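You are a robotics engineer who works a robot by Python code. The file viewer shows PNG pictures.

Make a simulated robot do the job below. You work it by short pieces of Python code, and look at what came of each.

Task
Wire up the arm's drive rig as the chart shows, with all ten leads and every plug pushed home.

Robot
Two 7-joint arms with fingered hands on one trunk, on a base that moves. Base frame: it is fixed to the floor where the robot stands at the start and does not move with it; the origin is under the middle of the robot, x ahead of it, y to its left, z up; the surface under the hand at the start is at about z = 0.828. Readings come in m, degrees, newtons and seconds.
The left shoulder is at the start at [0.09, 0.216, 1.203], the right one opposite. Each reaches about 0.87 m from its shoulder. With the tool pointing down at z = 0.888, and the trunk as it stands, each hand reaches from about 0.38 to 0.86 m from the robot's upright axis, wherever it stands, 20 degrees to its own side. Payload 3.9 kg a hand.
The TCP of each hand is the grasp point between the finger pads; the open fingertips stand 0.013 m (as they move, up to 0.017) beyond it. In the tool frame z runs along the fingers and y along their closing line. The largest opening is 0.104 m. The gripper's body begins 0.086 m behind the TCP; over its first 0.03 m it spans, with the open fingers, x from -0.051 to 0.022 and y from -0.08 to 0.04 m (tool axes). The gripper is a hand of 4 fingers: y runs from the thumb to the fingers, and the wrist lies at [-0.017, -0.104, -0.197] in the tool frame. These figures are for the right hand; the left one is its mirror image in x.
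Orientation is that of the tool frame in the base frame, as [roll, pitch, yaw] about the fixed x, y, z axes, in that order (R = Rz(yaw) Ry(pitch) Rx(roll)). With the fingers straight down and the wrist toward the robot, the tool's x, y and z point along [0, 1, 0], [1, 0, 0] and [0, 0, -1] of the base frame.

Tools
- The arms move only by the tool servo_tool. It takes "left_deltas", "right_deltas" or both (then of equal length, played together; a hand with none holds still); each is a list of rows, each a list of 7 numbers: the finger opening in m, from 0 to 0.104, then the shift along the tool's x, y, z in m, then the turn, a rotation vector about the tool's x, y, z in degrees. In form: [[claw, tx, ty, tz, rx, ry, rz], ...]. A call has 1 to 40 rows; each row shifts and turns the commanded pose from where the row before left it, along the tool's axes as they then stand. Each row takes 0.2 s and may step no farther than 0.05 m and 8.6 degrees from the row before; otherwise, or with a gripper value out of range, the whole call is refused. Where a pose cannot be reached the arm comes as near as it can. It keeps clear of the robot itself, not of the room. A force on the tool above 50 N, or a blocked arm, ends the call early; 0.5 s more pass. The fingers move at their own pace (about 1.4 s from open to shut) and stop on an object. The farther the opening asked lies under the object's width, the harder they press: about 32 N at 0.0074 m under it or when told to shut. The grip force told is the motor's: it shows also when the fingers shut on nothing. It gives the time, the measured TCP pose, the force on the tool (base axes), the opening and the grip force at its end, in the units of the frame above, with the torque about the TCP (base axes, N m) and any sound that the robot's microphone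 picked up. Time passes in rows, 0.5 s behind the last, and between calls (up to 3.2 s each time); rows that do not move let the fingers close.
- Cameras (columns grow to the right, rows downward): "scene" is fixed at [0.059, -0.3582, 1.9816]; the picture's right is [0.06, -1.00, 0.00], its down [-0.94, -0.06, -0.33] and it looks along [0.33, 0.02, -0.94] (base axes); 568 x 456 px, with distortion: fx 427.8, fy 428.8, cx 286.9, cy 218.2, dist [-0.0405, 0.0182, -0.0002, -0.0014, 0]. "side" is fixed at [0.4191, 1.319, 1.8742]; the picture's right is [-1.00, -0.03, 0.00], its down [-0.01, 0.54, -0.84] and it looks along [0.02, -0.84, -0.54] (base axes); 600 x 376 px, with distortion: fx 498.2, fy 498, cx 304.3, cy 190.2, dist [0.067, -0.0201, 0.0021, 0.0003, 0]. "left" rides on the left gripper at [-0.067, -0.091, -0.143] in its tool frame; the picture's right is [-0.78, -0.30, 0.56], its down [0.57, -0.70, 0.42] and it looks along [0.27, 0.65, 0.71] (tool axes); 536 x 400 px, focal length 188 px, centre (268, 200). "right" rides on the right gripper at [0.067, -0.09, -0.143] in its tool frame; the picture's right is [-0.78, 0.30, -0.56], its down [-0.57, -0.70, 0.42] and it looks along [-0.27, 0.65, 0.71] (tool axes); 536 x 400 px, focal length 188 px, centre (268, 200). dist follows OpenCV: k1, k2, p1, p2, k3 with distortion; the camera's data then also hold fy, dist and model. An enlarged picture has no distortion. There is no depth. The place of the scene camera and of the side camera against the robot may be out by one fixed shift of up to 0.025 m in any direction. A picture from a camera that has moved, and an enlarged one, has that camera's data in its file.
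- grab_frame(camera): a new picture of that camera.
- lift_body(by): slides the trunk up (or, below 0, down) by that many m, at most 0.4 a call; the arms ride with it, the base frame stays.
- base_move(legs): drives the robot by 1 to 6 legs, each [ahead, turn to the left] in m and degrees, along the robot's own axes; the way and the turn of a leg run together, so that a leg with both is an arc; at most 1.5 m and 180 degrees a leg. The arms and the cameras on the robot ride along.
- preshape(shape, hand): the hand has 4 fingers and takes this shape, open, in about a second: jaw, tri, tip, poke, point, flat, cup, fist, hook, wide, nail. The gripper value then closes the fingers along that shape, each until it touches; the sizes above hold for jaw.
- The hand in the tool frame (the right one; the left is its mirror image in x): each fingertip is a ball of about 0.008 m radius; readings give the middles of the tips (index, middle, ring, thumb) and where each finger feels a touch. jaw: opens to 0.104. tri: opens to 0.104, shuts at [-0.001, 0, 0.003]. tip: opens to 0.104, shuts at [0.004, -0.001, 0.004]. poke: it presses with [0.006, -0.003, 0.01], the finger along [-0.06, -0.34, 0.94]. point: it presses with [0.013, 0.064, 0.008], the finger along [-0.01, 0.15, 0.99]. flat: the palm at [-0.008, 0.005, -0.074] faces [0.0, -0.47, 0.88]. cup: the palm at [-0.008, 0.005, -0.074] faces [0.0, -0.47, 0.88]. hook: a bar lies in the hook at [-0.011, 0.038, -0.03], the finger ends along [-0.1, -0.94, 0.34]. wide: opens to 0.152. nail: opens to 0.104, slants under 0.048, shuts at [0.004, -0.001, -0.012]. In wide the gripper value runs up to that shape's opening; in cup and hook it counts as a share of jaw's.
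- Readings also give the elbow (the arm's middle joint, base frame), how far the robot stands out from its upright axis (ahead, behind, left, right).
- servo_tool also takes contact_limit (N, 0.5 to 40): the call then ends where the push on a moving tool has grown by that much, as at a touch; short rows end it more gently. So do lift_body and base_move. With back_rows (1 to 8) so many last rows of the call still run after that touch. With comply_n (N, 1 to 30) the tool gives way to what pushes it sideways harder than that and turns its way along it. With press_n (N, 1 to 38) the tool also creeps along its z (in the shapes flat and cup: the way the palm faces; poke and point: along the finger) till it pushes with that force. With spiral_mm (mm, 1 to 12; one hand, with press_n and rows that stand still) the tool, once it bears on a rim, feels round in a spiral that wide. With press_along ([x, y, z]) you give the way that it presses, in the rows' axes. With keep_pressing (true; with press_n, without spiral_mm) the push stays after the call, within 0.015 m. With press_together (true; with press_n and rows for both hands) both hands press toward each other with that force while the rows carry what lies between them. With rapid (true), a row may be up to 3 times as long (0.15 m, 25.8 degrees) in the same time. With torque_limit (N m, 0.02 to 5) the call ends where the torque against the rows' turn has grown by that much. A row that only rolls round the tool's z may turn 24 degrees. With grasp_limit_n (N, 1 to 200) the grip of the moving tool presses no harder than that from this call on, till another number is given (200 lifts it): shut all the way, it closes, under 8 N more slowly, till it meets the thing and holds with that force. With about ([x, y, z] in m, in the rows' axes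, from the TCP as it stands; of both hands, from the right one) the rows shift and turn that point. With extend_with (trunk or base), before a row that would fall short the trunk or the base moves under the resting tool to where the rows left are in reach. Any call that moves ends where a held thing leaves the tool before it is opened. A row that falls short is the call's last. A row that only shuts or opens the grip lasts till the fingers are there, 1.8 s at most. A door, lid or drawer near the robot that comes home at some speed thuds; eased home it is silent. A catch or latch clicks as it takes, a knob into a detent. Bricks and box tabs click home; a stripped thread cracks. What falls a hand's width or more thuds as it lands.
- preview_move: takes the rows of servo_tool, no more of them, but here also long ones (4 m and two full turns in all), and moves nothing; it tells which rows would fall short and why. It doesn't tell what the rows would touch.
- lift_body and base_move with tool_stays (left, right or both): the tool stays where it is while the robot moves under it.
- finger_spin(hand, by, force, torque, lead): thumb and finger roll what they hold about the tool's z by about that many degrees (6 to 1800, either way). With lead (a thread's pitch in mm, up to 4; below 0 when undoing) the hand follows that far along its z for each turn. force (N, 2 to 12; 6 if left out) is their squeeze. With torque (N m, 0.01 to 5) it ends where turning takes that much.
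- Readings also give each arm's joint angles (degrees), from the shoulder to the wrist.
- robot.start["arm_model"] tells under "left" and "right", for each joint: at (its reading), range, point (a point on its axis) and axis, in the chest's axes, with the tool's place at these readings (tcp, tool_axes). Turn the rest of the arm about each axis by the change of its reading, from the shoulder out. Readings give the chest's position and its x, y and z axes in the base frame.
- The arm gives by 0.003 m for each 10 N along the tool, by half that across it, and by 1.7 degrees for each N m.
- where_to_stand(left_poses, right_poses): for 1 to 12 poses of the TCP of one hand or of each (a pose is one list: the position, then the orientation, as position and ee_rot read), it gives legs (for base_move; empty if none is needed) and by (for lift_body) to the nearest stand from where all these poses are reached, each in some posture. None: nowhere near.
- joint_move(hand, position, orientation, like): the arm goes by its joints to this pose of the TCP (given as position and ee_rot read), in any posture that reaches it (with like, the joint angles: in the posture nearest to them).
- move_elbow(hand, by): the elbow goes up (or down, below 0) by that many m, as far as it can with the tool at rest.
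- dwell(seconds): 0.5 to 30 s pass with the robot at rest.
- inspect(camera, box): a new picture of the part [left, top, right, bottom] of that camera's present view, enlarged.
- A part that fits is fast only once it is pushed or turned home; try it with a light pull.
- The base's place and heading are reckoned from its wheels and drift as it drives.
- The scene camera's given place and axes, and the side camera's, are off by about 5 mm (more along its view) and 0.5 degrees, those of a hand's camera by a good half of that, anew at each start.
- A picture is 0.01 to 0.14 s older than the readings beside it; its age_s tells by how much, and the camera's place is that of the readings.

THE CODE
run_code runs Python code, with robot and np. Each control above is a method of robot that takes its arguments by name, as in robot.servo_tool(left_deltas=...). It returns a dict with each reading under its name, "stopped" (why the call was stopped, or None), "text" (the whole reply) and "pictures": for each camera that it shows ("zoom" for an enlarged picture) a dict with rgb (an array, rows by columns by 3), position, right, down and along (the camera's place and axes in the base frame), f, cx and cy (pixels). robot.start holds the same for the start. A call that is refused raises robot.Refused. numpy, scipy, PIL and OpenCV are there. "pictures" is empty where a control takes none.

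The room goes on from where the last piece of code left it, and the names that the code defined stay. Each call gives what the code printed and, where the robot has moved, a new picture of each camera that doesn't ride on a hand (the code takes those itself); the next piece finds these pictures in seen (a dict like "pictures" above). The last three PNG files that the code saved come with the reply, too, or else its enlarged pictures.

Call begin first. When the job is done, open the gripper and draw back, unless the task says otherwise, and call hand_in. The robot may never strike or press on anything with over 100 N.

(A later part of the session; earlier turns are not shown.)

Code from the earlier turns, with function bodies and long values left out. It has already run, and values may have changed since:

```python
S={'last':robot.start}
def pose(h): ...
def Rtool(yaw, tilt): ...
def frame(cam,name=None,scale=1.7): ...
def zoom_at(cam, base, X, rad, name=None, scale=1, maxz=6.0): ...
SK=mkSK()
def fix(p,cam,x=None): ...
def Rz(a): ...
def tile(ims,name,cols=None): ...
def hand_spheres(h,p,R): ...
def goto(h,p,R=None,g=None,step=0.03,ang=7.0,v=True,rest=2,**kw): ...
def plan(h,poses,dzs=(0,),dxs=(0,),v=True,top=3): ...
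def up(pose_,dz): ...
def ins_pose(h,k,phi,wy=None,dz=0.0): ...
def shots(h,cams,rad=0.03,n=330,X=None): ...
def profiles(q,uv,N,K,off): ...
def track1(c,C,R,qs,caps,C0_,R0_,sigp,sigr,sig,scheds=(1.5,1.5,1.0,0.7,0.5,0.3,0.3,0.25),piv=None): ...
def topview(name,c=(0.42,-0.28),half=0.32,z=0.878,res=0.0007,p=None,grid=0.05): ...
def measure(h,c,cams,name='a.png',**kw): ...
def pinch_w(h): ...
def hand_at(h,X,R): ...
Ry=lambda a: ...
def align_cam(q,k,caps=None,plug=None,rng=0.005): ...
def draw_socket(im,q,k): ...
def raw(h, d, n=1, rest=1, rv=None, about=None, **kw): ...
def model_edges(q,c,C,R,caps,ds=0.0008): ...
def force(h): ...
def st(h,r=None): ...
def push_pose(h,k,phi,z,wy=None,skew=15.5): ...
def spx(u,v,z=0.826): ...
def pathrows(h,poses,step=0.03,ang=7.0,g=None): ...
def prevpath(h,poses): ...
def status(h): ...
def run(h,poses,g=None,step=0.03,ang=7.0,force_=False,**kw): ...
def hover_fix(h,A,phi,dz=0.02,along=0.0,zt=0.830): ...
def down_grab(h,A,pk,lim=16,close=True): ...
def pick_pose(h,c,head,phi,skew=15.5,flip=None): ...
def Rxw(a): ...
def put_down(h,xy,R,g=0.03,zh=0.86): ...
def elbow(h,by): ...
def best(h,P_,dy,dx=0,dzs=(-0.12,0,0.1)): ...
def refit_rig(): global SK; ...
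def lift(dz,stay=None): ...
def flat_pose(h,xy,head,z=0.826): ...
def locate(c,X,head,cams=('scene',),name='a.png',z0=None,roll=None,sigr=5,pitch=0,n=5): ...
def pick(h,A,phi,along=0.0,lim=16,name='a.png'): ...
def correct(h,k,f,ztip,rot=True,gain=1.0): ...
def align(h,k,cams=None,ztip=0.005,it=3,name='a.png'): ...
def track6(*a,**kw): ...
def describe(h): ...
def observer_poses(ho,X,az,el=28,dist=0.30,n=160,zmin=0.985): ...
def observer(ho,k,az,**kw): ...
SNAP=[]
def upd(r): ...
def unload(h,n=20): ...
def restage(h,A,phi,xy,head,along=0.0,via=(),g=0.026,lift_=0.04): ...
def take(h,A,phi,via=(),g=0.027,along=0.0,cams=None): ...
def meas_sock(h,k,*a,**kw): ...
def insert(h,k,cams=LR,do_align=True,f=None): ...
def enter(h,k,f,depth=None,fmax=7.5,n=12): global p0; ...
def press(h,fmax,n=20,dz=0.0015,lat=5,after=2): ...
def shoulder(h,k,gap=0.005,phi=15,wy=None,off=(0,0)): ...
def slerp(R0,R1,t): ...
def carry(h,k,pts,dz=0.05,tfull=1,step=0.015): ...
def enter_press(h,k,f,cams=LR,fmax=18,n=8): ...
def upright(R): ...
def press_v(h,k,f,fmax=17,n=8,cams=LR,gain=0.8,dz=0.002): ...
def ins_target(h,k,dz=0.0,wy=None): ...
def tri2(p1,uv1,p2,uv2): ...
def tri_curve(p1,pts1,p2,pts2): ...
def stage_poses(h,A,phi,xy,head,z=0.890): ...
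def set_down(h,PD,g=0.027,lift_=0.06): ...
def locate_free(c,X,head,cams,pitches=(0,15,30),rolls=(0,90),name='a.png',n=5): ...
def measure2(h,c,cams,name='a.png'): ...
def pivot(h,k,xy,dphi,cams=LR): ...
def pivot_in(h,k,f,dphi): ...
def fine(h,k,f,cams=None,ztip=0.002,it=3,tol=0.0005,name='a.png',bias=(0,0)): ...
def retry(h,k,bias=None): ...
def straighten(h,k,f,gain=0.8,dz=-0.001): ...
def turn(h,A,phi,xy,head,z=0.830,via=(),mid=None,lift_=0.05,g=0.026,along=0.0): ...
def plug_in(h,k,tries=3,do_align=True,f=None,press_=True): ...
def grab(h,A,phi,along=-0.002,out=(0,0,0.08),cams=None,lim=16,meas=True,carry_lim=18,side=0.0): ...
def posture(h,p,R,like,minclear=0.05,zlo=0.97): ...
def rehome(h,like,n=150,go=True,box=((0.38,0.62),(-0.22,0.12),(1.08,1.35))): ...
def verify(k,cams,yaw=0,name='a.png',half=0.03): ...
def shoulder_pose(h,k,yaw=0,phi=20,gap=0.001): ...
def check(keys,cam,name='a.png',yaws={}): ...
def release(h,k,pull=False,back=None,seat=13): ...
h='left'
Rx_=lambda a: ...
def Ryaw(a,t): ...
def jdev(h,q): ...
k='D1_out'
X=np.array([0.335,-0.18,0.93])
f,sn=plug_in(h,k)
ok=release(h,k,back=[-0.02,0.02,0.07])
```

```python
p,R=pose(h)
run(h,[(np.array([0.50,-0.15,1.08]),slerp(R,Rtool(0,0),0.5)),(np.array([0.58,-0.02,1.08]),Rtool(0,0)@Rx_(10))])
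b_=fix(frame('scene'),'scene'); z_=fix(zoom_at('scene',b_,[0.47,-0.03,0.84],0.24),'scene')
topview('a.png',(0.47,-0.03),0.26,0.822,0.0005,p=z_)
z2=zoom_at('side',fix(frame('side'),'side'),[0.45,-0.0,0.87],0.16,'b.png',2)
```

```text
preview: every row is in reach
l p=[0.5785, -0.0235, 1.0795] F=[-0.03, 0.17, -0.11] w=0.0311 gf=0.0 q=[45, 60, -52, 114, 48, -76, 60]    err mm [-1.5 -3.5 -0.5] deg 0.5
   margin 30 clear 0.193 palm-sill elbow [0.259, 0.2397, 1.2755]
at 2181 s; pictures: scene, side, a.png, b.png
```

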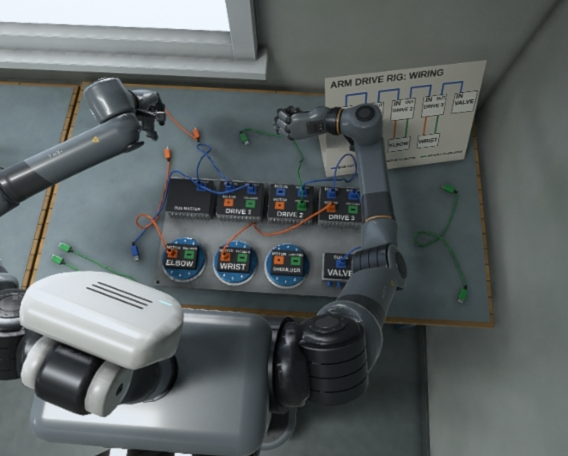

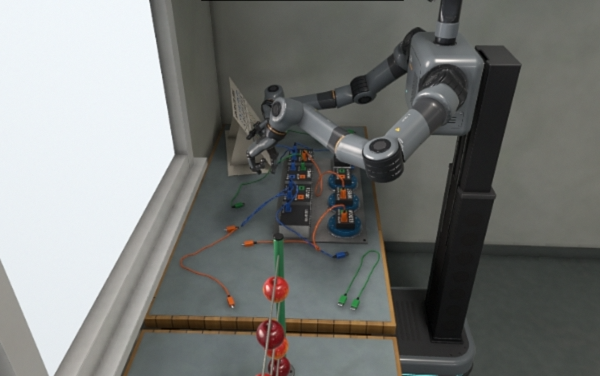

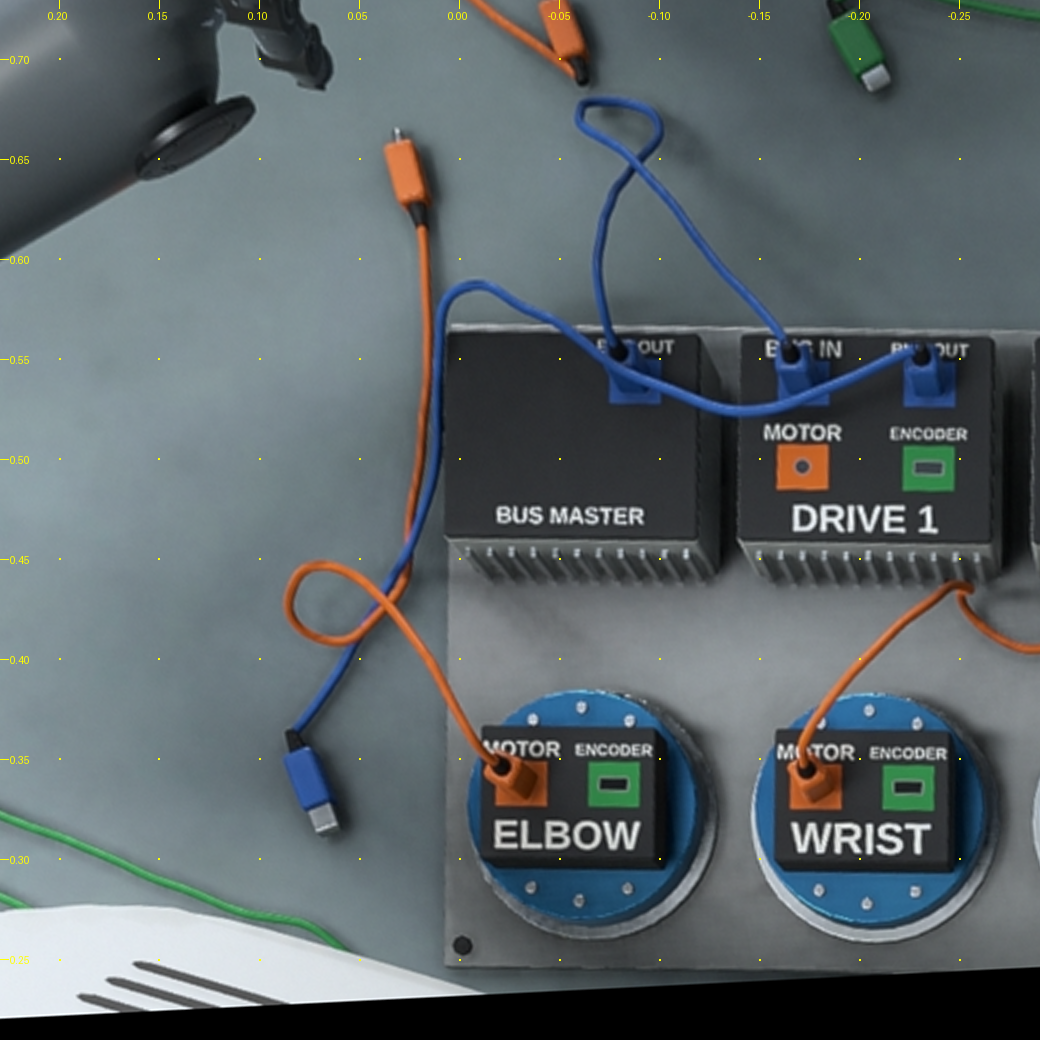

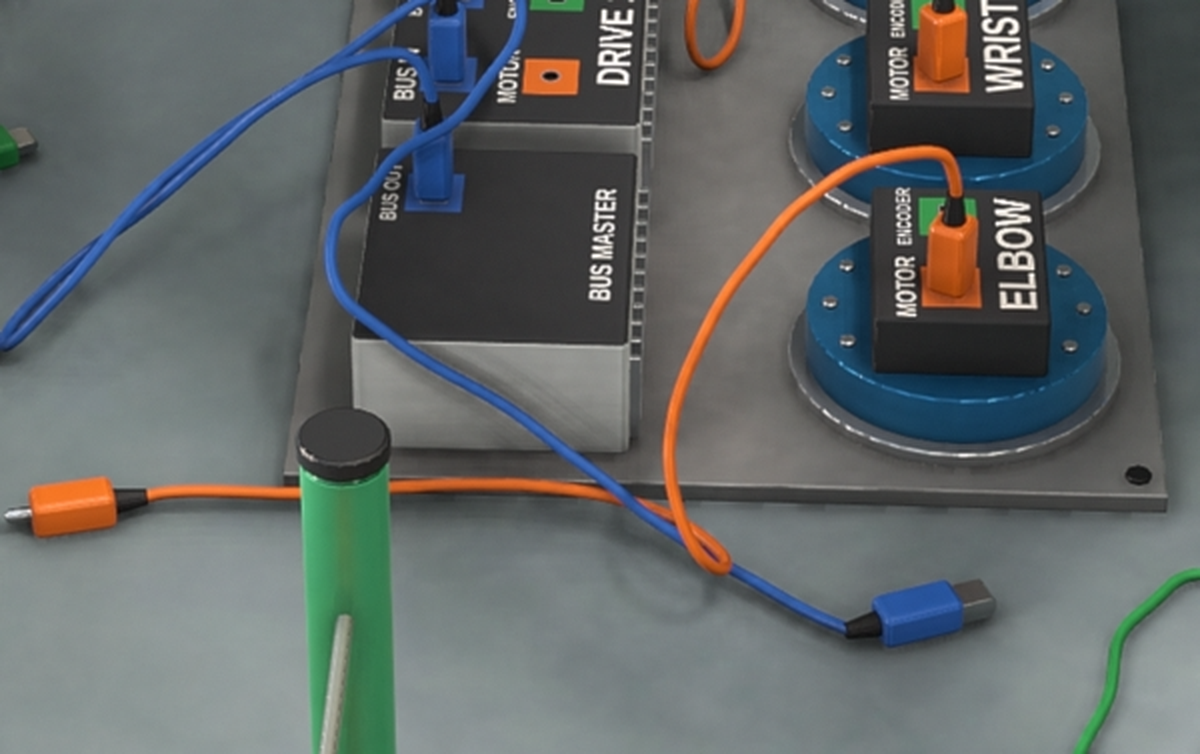

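```python
A=locate('b',(0.337,0.073),-160,cams=('scene','side'),name='a.png'); A['col']='b'
pk,PD=stage_poses(h,A,80,(0.57,0.12),-20,0.830)
mid=[(0.35,0.125,0.875),(0.42,0.15,0.885),(0.51,0.145,0.89)]
M=[(np.array(m,float),slerp(pk[1],PD[1],(i+1)/(len(mid)+1))) for i,m in enumerate(mid)]
c_=plan(h,[up(pk,0.1),pk,up(pk,0.05)]+M+[up(PD,0.03),PD],dzs=(0,-0.05),top=4)
for P_ in [pk]+M+[PD]: print([(np.round(x,3).tolist(),n) for x,r,n in hand_spheres(h,*P_)][1:])
via=[(np.array([0.46,0.05,1.06]),slerp(pose(h)[1],pk[1],0.5)),up(pk,0.14)]
prevpath(h,via+[pk,up(pk,0.05)]+M+[up(PD,0.03),PD])
```

```text
roll 0 score 168;  roll 90 score 162; -> b [0.3384 0.0732 0.8252] head -158.2 pitch 0.1 bank -3.5 roll 0 ['scene', 'side'] off [ 0.1 -0.   0.   0.2]
  dz 0 dx 0 margin 28 q0 [-10  88 -35 109 -59  30 115] q1 [ 28  40 -59  78  16 -83 140] clear 0.064 palm-motors body 0.178
  dz 0 dx 0 margin 26 q0 [ 14  96 -67 113 -39  20 100] q1 [ 20  32 -44  75   4 -85 130] clear 0.064 palm-motors body 0.142
  dz -0.05 dx 0 margin 21 q0 [-14  99 -30 117 -48  27 112] q1 [ 26  44 -53  88  16 -90 137] clear 0.064 palm-motors body 0.183
  dz -0.05 dx 0 margin 19 q0 [ 26 106 -77 121 -33  21  98] q1 [ 19  34 -39  85   4 -92 126] clear 0.064 palm-motors body 0.152
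[([0.258, 0.119, 0.988], 'cam'), ([0.357, 0.108, 0.94], 'palm'), ([0.378, 0.074, 0.919], 'palm')]
[([0.256, 0.113, 1.03], 'cam'), ([0.343, 0.16, 0.982], 'palm'), ([0.38, 0.144, 0.961], 'palm')]
[([0.349, 0.086, 1.04], 'cam'), ([0.395, 0.175, 0.992], 'palm'), ([0.434, 0.183, 0.971], 'palm')]
[([0.488, 0.052, 1.045], 'cam'), ([0.475, 0.151, 0.997], 'palm'), ([0.503, 0.18, 0.976], 'palm')]
[([0.6, 0.032, 0.988], 'cam'), ([0.533, 0.106, 0.94], 'palm'), ([0.54, 0.145, 0.919], 'palm')]
preview: every row is in reach
at 2181 s; pictures: scene, side, a.png
```

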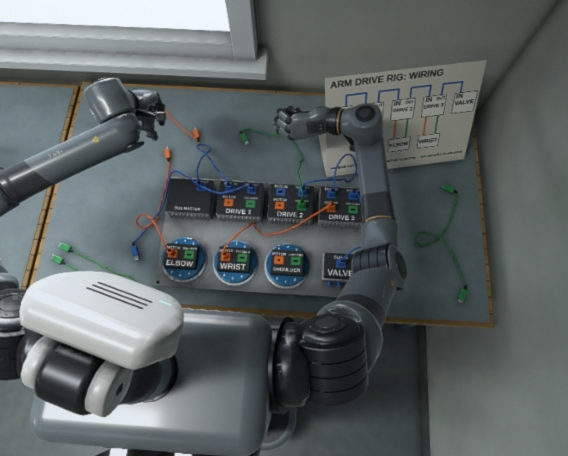

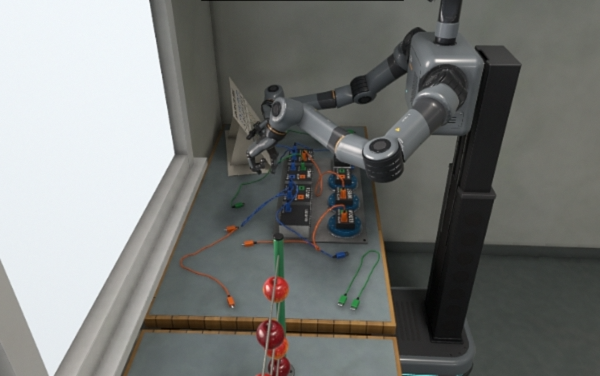

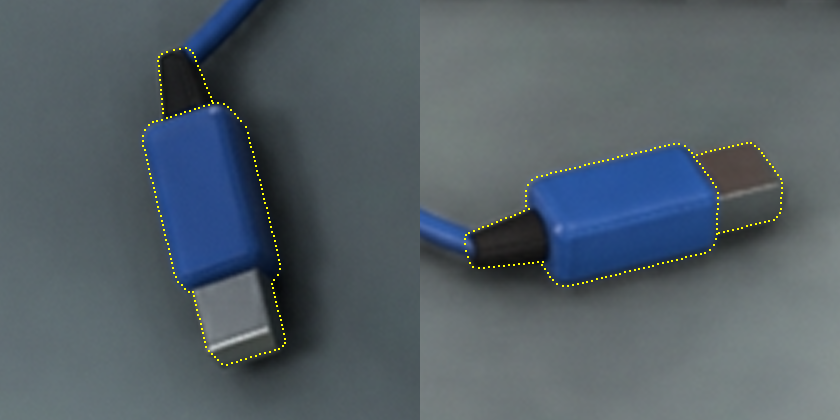

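```python
def turn2(h,A,phi,xy,head,mids,via=(),z=0.830,g=0.026,out=(0,0,0.04),dh=None,go=True):
    pk,PD=stage_poses(h,A,phi,xy,head,z); dh=(head-A['head']+180)%360-180 if dh is None else dh
    M=[(np.array(m[:3],float),Rz(np.radians(dh*m[3]))@pk[1]) for m in mids]
    if not prevpath(h,list(via)+[up(pk,0.07),pk,(pk[0]+out,pk[1])]+M+[up(PD,0.03),up(PD,-0.005)]) or not go: return False
    if not run(h,list(via)+[up(pk,0.07)],g=g): return False
    if not grab(h,A,phi,along=0,out=out,meas=False): print('pick failed'); return False
    return run(h,M+[up(PD,0.03)],step=0.012,ang=6,contact_limit=4) and set_down(h,PD)
pk,PD=stage_poses(h,A,92,(0.57,0.12),-20,0.830)
via=[(np.array([0.46,0.05,1.06]),slerp(pose(h)[1],pk[1],0.5)),up(pk,0.14)]
mids=[(0.35,0.125,0.875,0),(0.42,0.14,0.89,0.1),(0.49,0.12,0.96,0.25),(0.52,0.09,1.03,0.6),(0.56,0.10,1.0,1.0)]
ok=turn2(h,A,92,(0.57,0.12),-20,mids,via,out=(0,0.02,0.03)); print(ok)
tile(shots(h,[h,'side','scene'],rad=0.09,n=430),'a.png')
```

```text
preview: every row is in reach
preview: every row is in reach
l p=[0.3438, 0.0759, 0.9037] F=[0.11, -0.15, -0.17] w=0.0247 gf=0.0 q=[0, 93, -60, 124, 11, -2, 35]    err mm [ 2.1  0.7 -0.4] deg 0.4
   margin 20 clear 0.111 palm-motors elbow [0.0841, 0.3151, 1.3439]
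hand camera sees plug shifted by [-0.7  0.4  0. ] score 69
settled err mm [-0.4  0.9 -0. ]
l p=[0.3414, 0.0762, 0.8333] F=[-0.3, 0.8, 1.3] w=0.0248 gf=0.0 q=[1, 81, -65, 112, 9, -1, 30] STOP stopped in row 12 (left hand): the force on the tool changed by as much as was asked; the   [' [-, -, -, [-0.0041, -0.0264, 0.0135]]'] err mm [0.2 0.7 5.5] deg 0.2
tips [0.8284 0.8301]
[-0.0067, 0.0074, 0.0049] [0.0036, -0.0167, 0.003]
l p=[0.34, 0.0969, 0.8638] F=[0.6, 0.3, 0.2] w=0.004 gf=15.8 q=[0, 88, -64, 115, 11, 1, 32]   [' [[-0.0053, 0.0037, 0.0048], -, -, [-0.0008, -0.0121, 0.0039]]'] err mm [-2.4  2.6  1.5] deg 0.0
preview: every row is in reach
l p=[0.5671, 0.121, 0.865] F=[0.05, 0.06, -0.42] w=0.0042 gf=17.7 q=[32, 36, -55, 74, 20, -95, 128]   [' [[-0.0063, 0.0034, 0.0039], -, -, [-0.0013, -0.0123, 0.0025]]'] err mm [1.  0.3 1.2] deg 0.5
   margin 20 clear 0.101 wrist-drives elbow [0.2475, 0.16, 1.1574]
l p=[0.5656, 0.1206, 0.8348] F=[-0.1, 0.1, 0.1] w=0.0043 gf=17.9 q=[33, 33, -58, 68, 20, -90, 128] STOP stopped in row 9 (left hand): the force on the tool changed by as much as was asked; the c  [' [[-0.0063, 0.0028, 0.0038], -, -, [-0.0009, -0.012, 0.0032]]'] err mm [-0.5 -0.1 13. ] deg 0.2
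True
at 2229 s; pictures: scene, side, a.png
```

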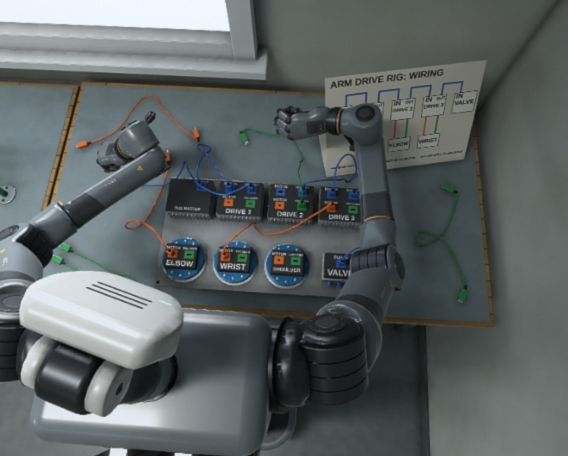

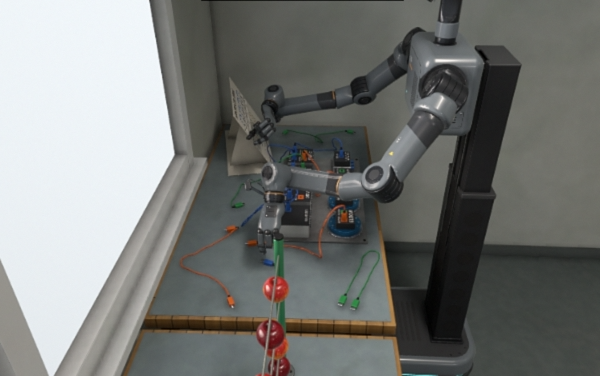

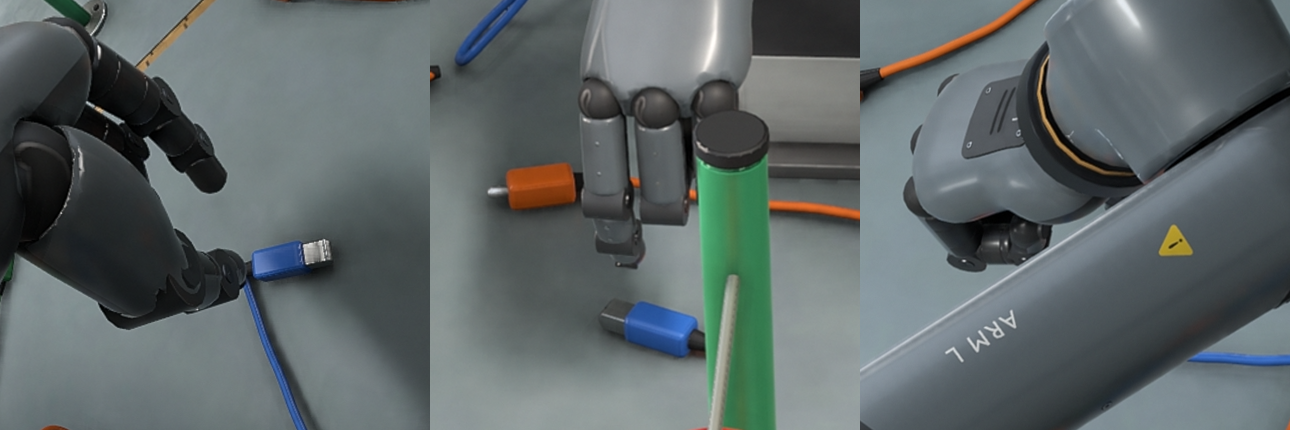

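```python
p,R=pose(h)
run(h,[(p+[0,0,0.06],R),(np.array([0.60,-0.05,1.08]),Rtool(0,0)@Rx_(15))])
b_=fix(frame('scene'),'scene'); z_=fix(zoom_at('scene',b_,[0.5,-0.03,0.84],0.24),'scene')
topview('b.png',(0.5,-0.03),0.26,0.822,0.0005,p=z_)
A=locate('b',(0.57,0.12),-20,cams=('scene','side'),name='a.png'); A['col']='b'; k='D2_in'
pk=pick_pose(h,[*A['c'][:2],0.830],A['head'],46); I=ins_pose(h,k,46)
print([(np.round(x,3).tolist(),n) for x,r,n in hand_spheres(h,*pk)])
path=[up(pk,0.08),pk,up(pk,0.08),(np.array([0.62,0.05,1.05]),slerp(pk[1],I[1],0.4)),(np.array([0.60,-0.15,1.12]),slerp(pk[1],I[1],0.8)),up(I,0.1),I]
c_=plan(h,path,dzs=(0,-0.05),top=4); prevpath(h,[up(pk,0.2)]+path)
```

```text
preview: every row is in reach
l p=[0.5992, -0.0523, 1.08] F=[0.18, -0.18, -0.35] w=0.0296 gf=0.1 q=[47, 48, -48, 103, 49, -85, 55]    err mm [-0.8 -2.3  0. ] deg 0.4
   margin 30 clear 0.170 palm-sill elbow [0.2911, 0.1954, 1.2465]
  roll 0 score 173;  roll 90 score 164; -> b [0.566  0.1169 0.8251] head -22.9 pitch -0.4 bank 5.6 roll 0 ['scene', 'side'] off [ 0.   0.1 -0.2  0.2]
[([0.442, 0.092, 0.934], 'wrist'), ([0.501, 0.066, 0.993], 'cam'), ([0.477, 0.127, 0.904], 'palm'), ([0.497, 0.161, 0.883], 'palm')]
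  dz 0 dx 0 margin 28 q0 [ -8   7  -8  96 -29 -53 117] q1 [ 29  22 -76  81 -39 -27  36] clear 0.033 cam-motors body 0.053
  dz -0.05 dx 0 margin 22 q0 [ -7  16 -13 105 -22 -63 120] q1 [ 34  26 -78  92 -28 -34  29] clear 0.033 cam-motors body 0.077
  dz 0 dx 0 margin -1 q0 [  61   68 -117  104    3  -60 -154] q1 [ 135  -20 -144   95   -8  -56 -169] clear 0.035 palm-table body 0.227
  dz -0.05 dx 0 margin -1 q0 [  66   74 -117  113    6  -62 -158] q1 [ 145  -20 -144  100   -9  -55 -169] clear 0.035 palm-table body 0.228
preview: every row is in reach
at 2233 s; pictures: scene, side, b.png, a.png
```

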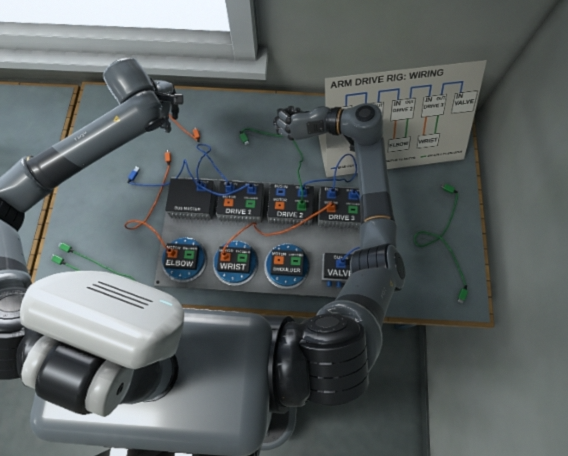

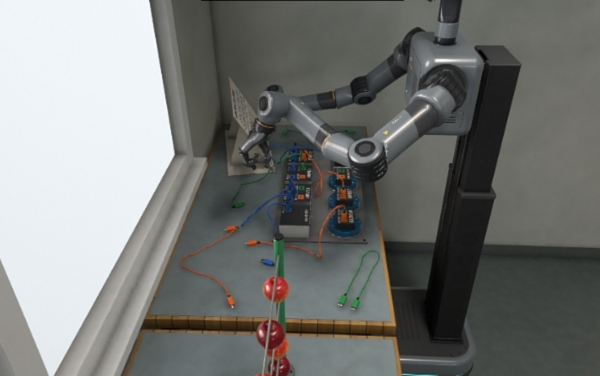

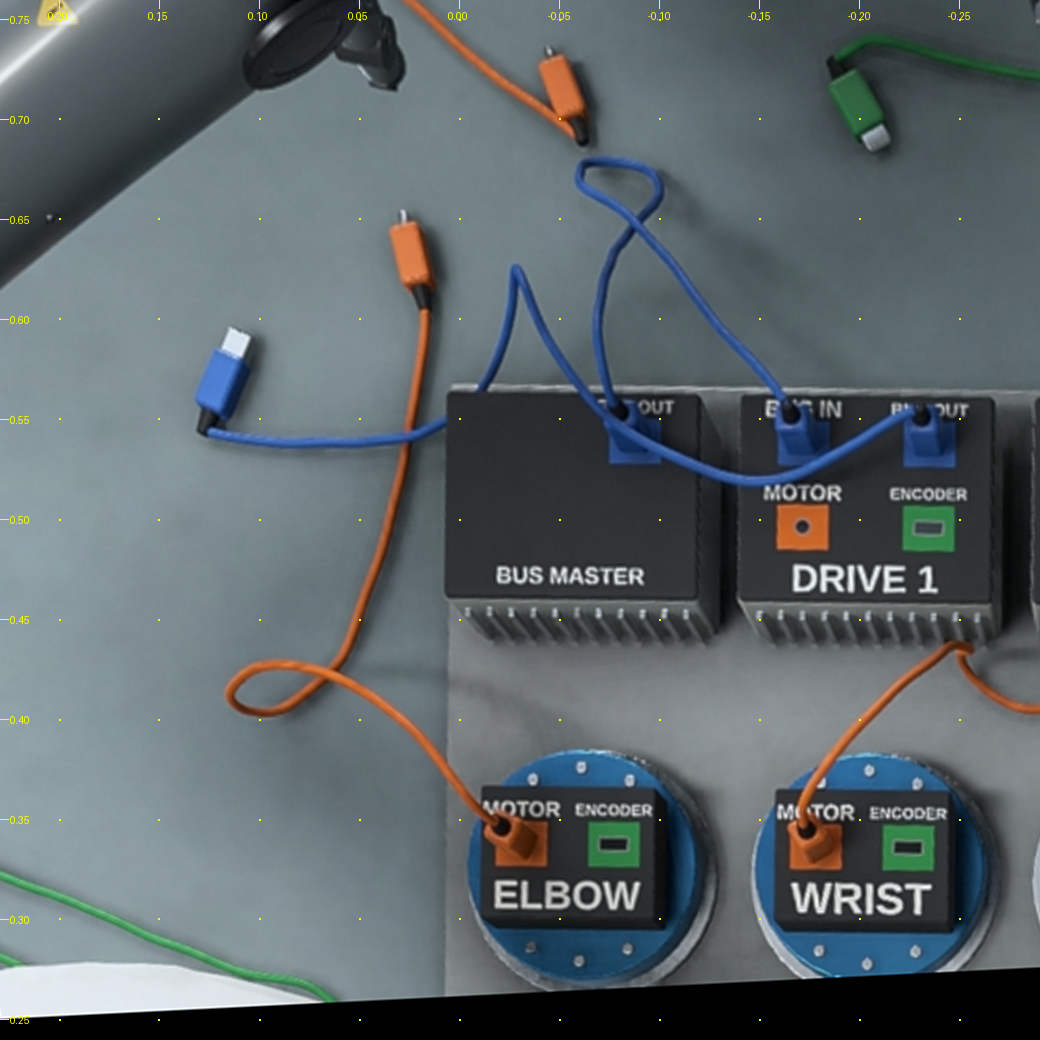

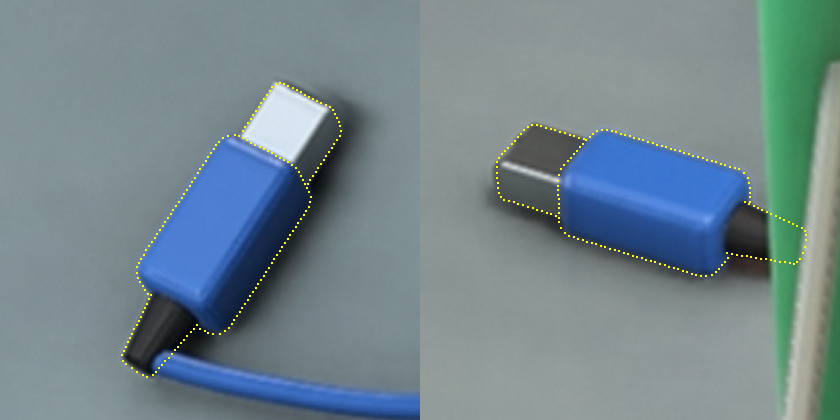

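```python
OBS_D1=pose('right'); p,R=OBS_D1
run('right',[(p+[-0.04,-0.03,0.10],R),(np.array([0.56,-0.52,1.22]),R)])
ok=run(h,[(np.array([0.57,0.08,1.03]),slerp(pose(h)[1],pk[1],0.7)),up(pk,0.12),up(pk,0.07)],g=0.026)
if ok: ok=grab(h,A,46,along=-0.001,out=(0.0,-0.02,0.09),cams=('left','side','scene')); print(ok)
print(S['last']['left_fingertips'])
```

```text
preview: every row is in reach
r p=[0.558, -0.517, 1.2197] F=[0.04, -0.26, 0.21] w=0.0281 gf=0.2 q=[18, 53, 4, 74, -57, 90, 33]    err mm [-2.   3.  -0.3] deg 0.1
   margin 24 clear 0.194 fore-rwall elbow [0.1655, -0.6481, 1.2018]
preview: every row is in reach
l p=[0.5613, 0.1174, 0.899] F=[0.39, 0.08, -0.56] w=0.023 gf=0.0 q=[0, 40, -34, 97, -16, -60, 150]    err mm [ 0.6 -1.  -0.9] deg 0.2
   margin 21 clear 0.103 palm-table elbow [0.0908, 0.1969, 1.1198]
hand camera sees plug shifted by [ 0.8 -1.   0. ] score 60
settled err mm [0.3 0.2 0.6]
l p=[0.5614, 0.1176, 0.8313] F=[1.1, 1.1, 1.2] w=0.0235 gf=0.0 q=[-1, 30, -31, 81, -26, -49, 152] STOP stopped in row 12 (left hand): the force on the tool changed by as much as was asked; the   [' [[-0.0045, 0.0216, 0.0131], -, -, -]'] err mm [ 1.  -0.5  7.4] deg 0.1
tips [0.8297 0.8327]
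[-0.0075, 0.0115, 0.004] [0.0014, -0.0141, 0.0027]
l p=[0.562, 0.0989, 0.9193] F=[0.0, -0.4, 0.2] w=0.0097 gf=7.6 q=[-2, 32, -28, 99, -19, -63, 142]   [' [[-0.0063, 0.007, 0.004], -, -, [-0.0018, -0.0081, 0.0035]]'] err mm [ 0.8 -1.2  0.4] deg 0.1
phi 43.7 slew -2.8 pinch [-0.7  0.3  4.7] | axis [ 0.9   -0.434 -0.042] width [0.436 0.896 0.088] tip [0.5921 0.0855 0.9136]
True
[[-0.0083, 0.0117, 0.0043], [0.0105, -0.0023, -0.0564], [0.03, -0.0039, -0.0658], [0.0001, -0.0149, 0.0038]]
at 2258 s; pictures: scene, side, a.png
```

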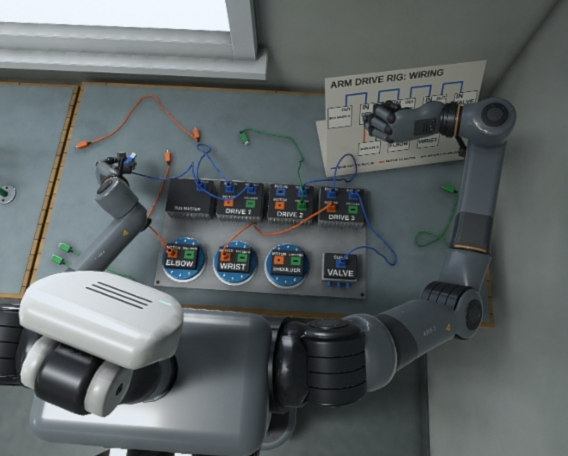

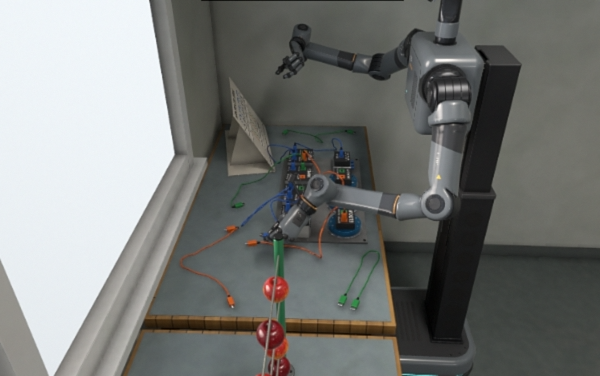

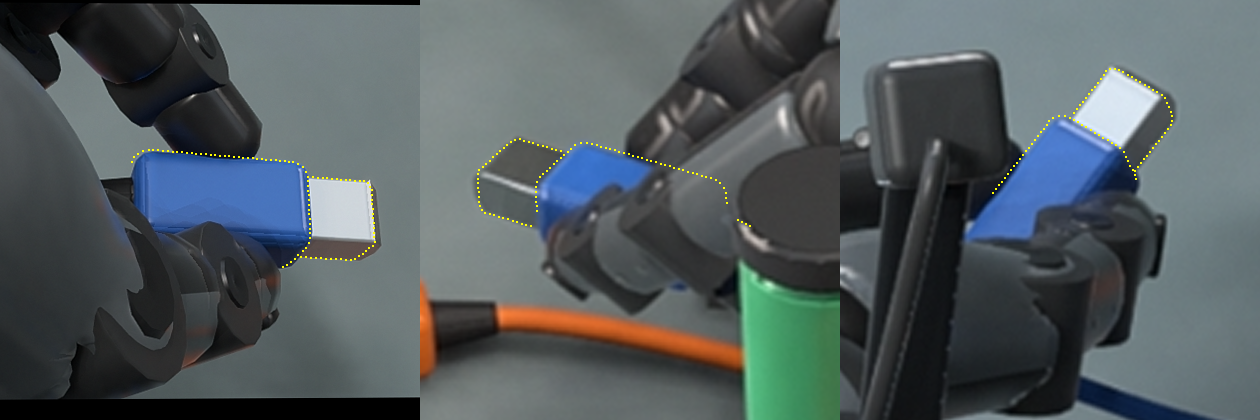

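```python
I=ins_target(h,k); p,R=pose(h)
W=[((0.55,0.04,1.08),0.3),((0.55,-0.06,1.22),0.6),((0.62,-0.20,1.28),0.9),((0.72,-0.29,1.22),1),((0.72,-0.31,1.08),1)]
P_=[(np.array(x),slerp(R,I[1],t)) for x,t in W]
print([round(float(np.linalg.norm(np.array(x)-SK['D1_out']-[0,0,0.042])),2) for x,t in W])
if prevpath(h,P_+[ins_target(h,k,0.08),I]): ok=run(h,P_,step=0.012,ang=5,contact_limit=3); print(ok)
z2=zoom_at('side',fix(frame('side'),'side'),[0.6,-0.25,0.97],0.2,'b.png',2)
z2=zoom_at('scene',fix(frame('scene'),'scene'),[0.6,-0.25,0.93],0.2,'a.png',2)
```

```text
[0.33, 0.35, 0.38, 0.37, 0.27]
preview: every row is in reach
preview: every row is in reach
l p=[0.7189, -0.3106, 1.0802] F=[0.34, 0.05, -0.48] w=0.0103 gf=8.4 q=[62, 24, -73, 72, 12, -24, 17]   [' [[-0.0062, 0.0062, 0.0045], -, -, [-0.0009, -0.0094, 0.0039]]'] err mm [-1.1 -0.6  0.2] deg 0.3
   margin 47 clear 0.103 palm-chart elbow [0.3438, 0.0625, 1.2378]
True
at 2292 s; pictures: scene, side, b.png, a.png
```

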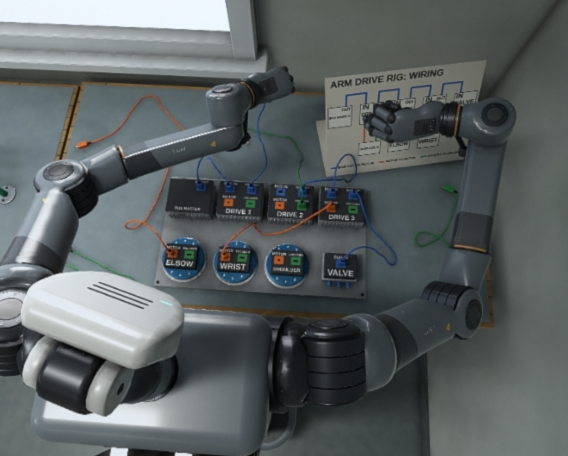

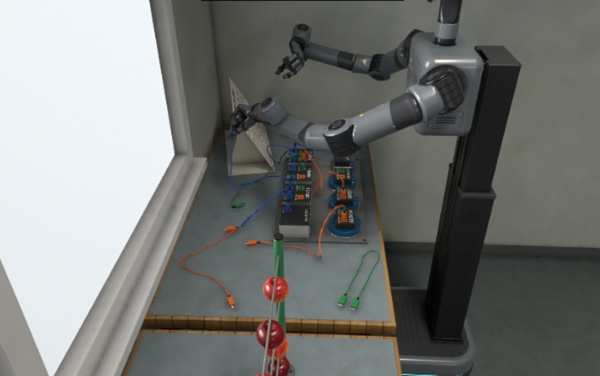

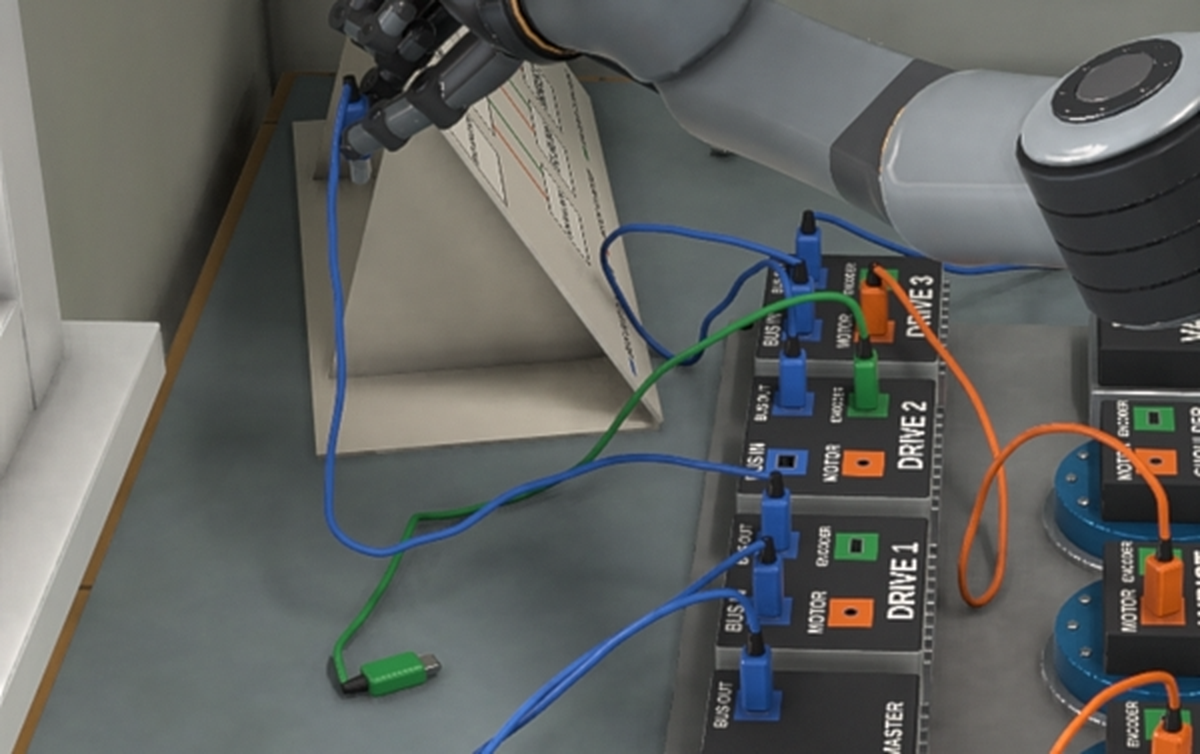

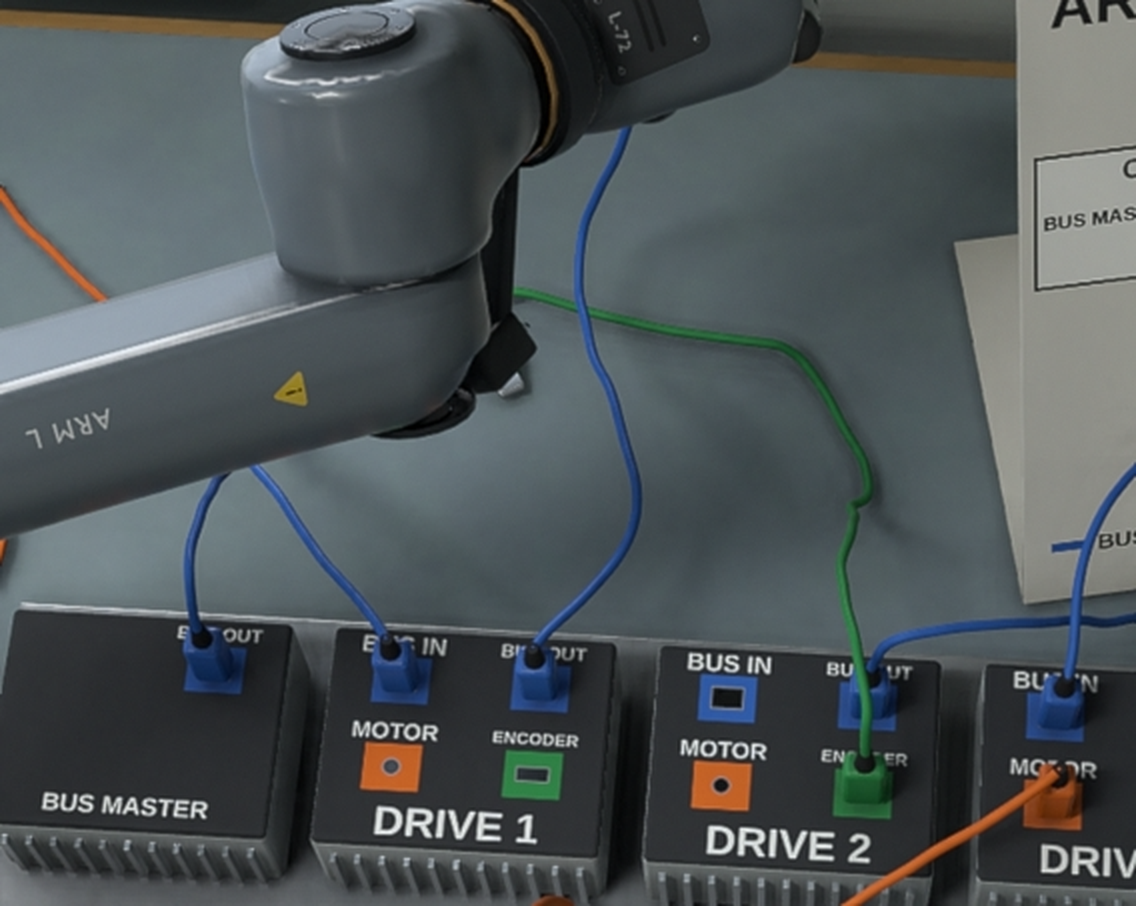

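```python
ok=run(h,[(np.array([0.60,-0.32,1.04]),I[1]),ins_target(h,k,0.07)],step=0.01,contact_limit=3)
if ok:
    ok=observer('right',k,-78); print(ok)
    f=measure2(h,'b',('left','right'),'a.png')
    I=ins_target(h,k); print([(np.round(x,3).tolist(),n) for x,r,n in hand_spheres(h,*I)][:2])
z2=zoom_at('side',fix(frame('side'),'side'),[0.52,-0.28,0.92],0.2,'b.png',2)
```

```text
preview: every row is in reach
l p=[0.5063, -0.3215, 0.9698] F=[0.12, -0.16, -0.31] w=0.0103 gf=8.0 q=[32, 25, -76, 97, -25, -40, 29]   [' [[-0.0057, 0.0059, 0.0046], -, -, [-0.0011, -0.0089, 0.0032]]'] err mm [-2.5 -0.9  0.7] deg 0.4
   margin 47 clear 0.109 cam-motors elbow [0.2379, 0.1079, 1.1286]
preview: every row is in reach
r p=[0.6259, -0.4048, 1.0718] F=[0.07, 0.11, -0.39] w=0.0281 gf=0.0 q=[25, 32, -8, 54, -61, 84, -1]    err mm [ 1.2  1.3 -2. ] deg 0.2
   margin 30 clear 0.116 cam-chart elbow [0.2145, -0.56, 1.1448]
True
roll 0 score 145
roll 90 score 122
phi 46.4 slew -3.9 pinch [-2.2  1.9  5. ] | [[-0.05  0.03 -1.  ]
 [ 0.02 -1.   -0.04]
 [-1.   -0.02  0.05]]
[([0.401, -0.249, 0.994], 'wrist'), ([0.342, -0.253, 0.929], 'cam')]
at 2306 s; pictures: scene, side, a.png, b.png
```

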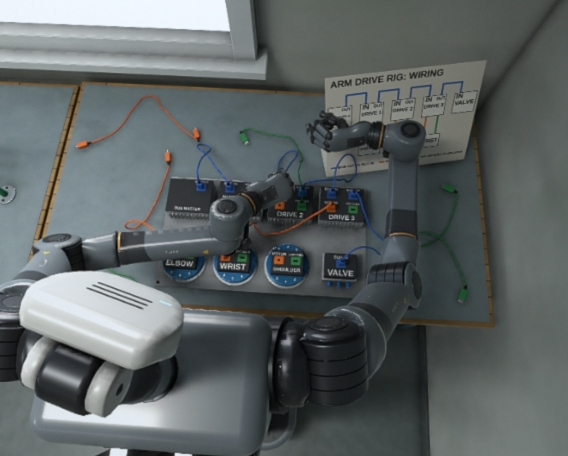

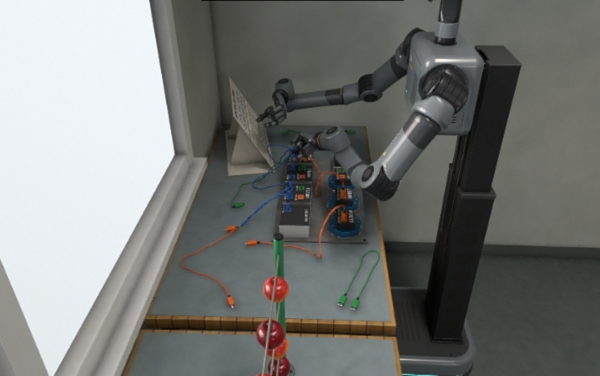

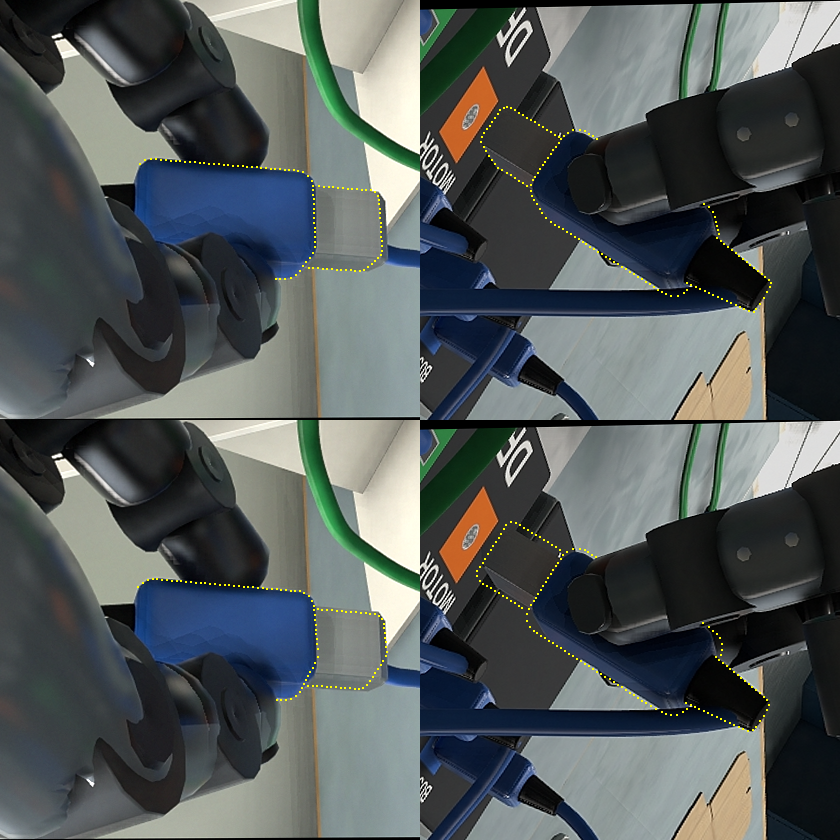

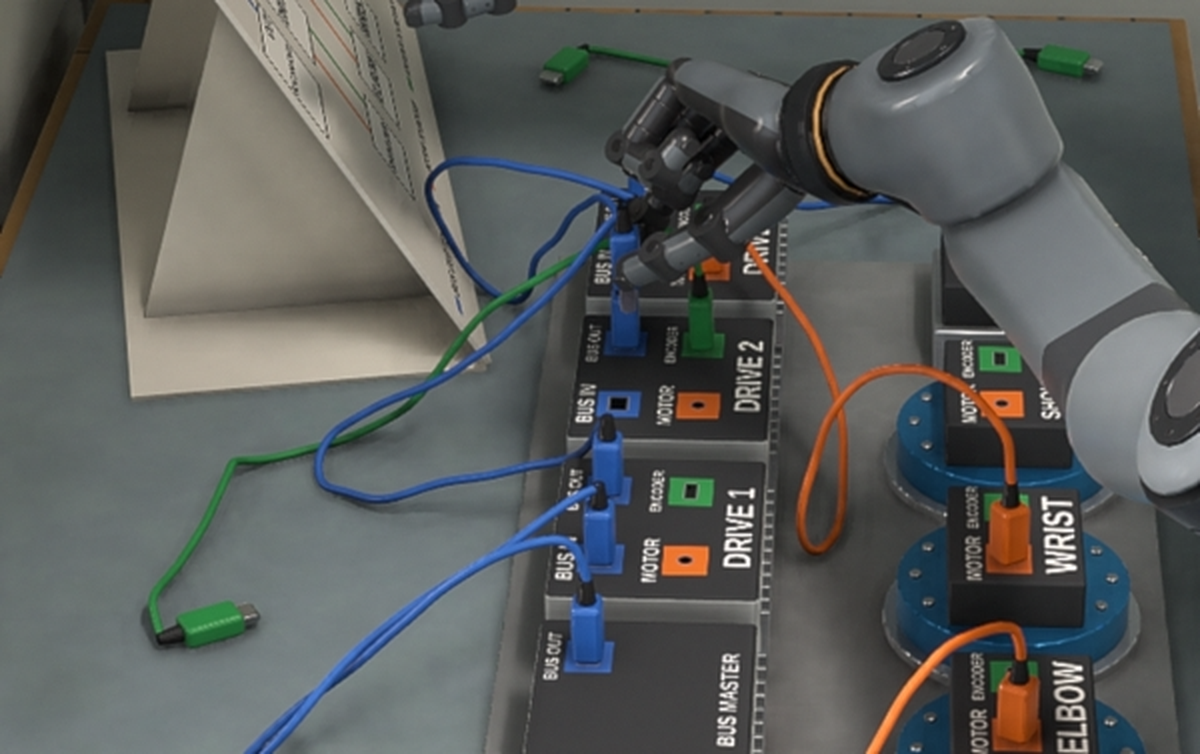

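```python
r=goto(h,*ins_target(h,k,0.028),step=0.006,ang=3,contact_limit=3)
if not r['stopped']: f,sn=plug_in(h,k); print(sn,SNAP[-2:])
```

```text
l p=[0.5093, -0.3196, 0.9271] F=[-0.03, 0.16, -0.39] w=0.0103 gf=8.0 q=[26, 23, -73, 87, -39, -29, 35]   [' [[-0.0063, 0.0056, 0.0045], -, -, [-0.0013, -0.0089, 0.0024]]'] err mm [ 1.1  2.4 -1.4] deg 0.2
phi 45.9 slew -2.8 pinch [-1.   0.6  3.7]  | tip [-1.3 -1.6 13.6] tilt [ 0.5 -1.4] yaw err -0.7 gap 25.6 sc 140 
phi 45.7 slew -3.0 pinch [-0.1  1.2  3.9]  | tip [-0.5 -0.4  4.6] tilt [0.3 0.1] yaw err 1.4 gap 16.6 sc 143 
phi 45.4 slew -3.1 pinch [-1.1  1.7  4.3]  | tip [-0.4  0.4  1.2] tilt [0.5 0.2] yaw err 1.0 gap 13.2 sc 141 
phi 45.7 slew -3.3 pinch [-0.1  2.7  3.9]  | tip [ 0.7 -0.8  2.9] tilt [0.2 0.4] yaw err 0.8 gap 14.9 sc 138 
phi 45.5 slew -3.4 pinch [-0.7  3.9  3.1]  | tip [-0.1 -0.9  1.6] tilt [0.4 0.5] yaw err 0.7 gap 13.6 sc 136 
phi 45.7 slew -3.1 pinch [0.2 0.9 3.7]  | tip [-0.2  0.   2.6] tilt [0.2 0.3] yaw err 0.8 gap 14.6 sc 137 
enter 0.4:0.2(0,0)t-0 0.2:0.2(0,-0)t-0 -0.8:1.2(-0,0)t-1 -3.2:1.5(0,0)t-2 -4.2:2.4(1,1)t-3 -4.7:2.9(0,1)t-3 -4.9:4.9(0,2)t-2
phi 41.7 slew -5.1 pinch [0.7 0.9 2.6]  | tip [-0.2  0.5 -3.3] tilt [4.  2.5] yaw err -1.6 gap 8.6 sc 86 
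straighten F [-0.51 -2.77  4.79]
phi 41.2 slew -3.0 pinch [2.5 0.9 3.2]  | tip [-0.1  0.3 -5.5] tilt [ 1.3 -1.7] yaw err -0.9 gap 6.5 sc 85 
  d [ 0.5 -0.6 -2. ] F [ 0.3 -0.6  7.5] phi 41.0 slew -3.8 pinch [1.8 1.2 1.1]  | tip [-0.2  0.4 -6.3] tilt [ 1.6 -0.9] yaw err -1.3 gap 5.6 sc 81 
  d [ 0.6 -0.3 -2. ] F [-0.6 -0.4  9.6] phi 42.6 slew -4.8 pinch [1.6 2.3 2.2]  | tip [-0.3  0.4 -7.3] tilt [ 0.1 -0.1] yaw err -1.0 gap 4.7 sc 83 
  d [ 0.1 -0.  -2. ] F [-1.4 -0.8 11.9] phi 42.5 slew -6.6 pinch [3.  2.9 3.4]  | tip [-0.4  0.6 -8. ] tilt [0.2 1.8] yaw err -2.7 gap 4.0 sc 77 
   SOUND 2324.8 ['heard: snap']
  d [ 0.1  0.7 -2. ] F [-1.1 -1.7  9. ] phi 42.8 slew -4.4 pinch [2.8 1.5 2.7]  | tip [ -0.4   0.7 -11.4] tilt [-0.2 -0.4] yaw err -2.2 gap 0.5 sc 59 
True [2162.6, 2324.8]
at 2326 s; pictures: scene, side, a.png, b.png
```

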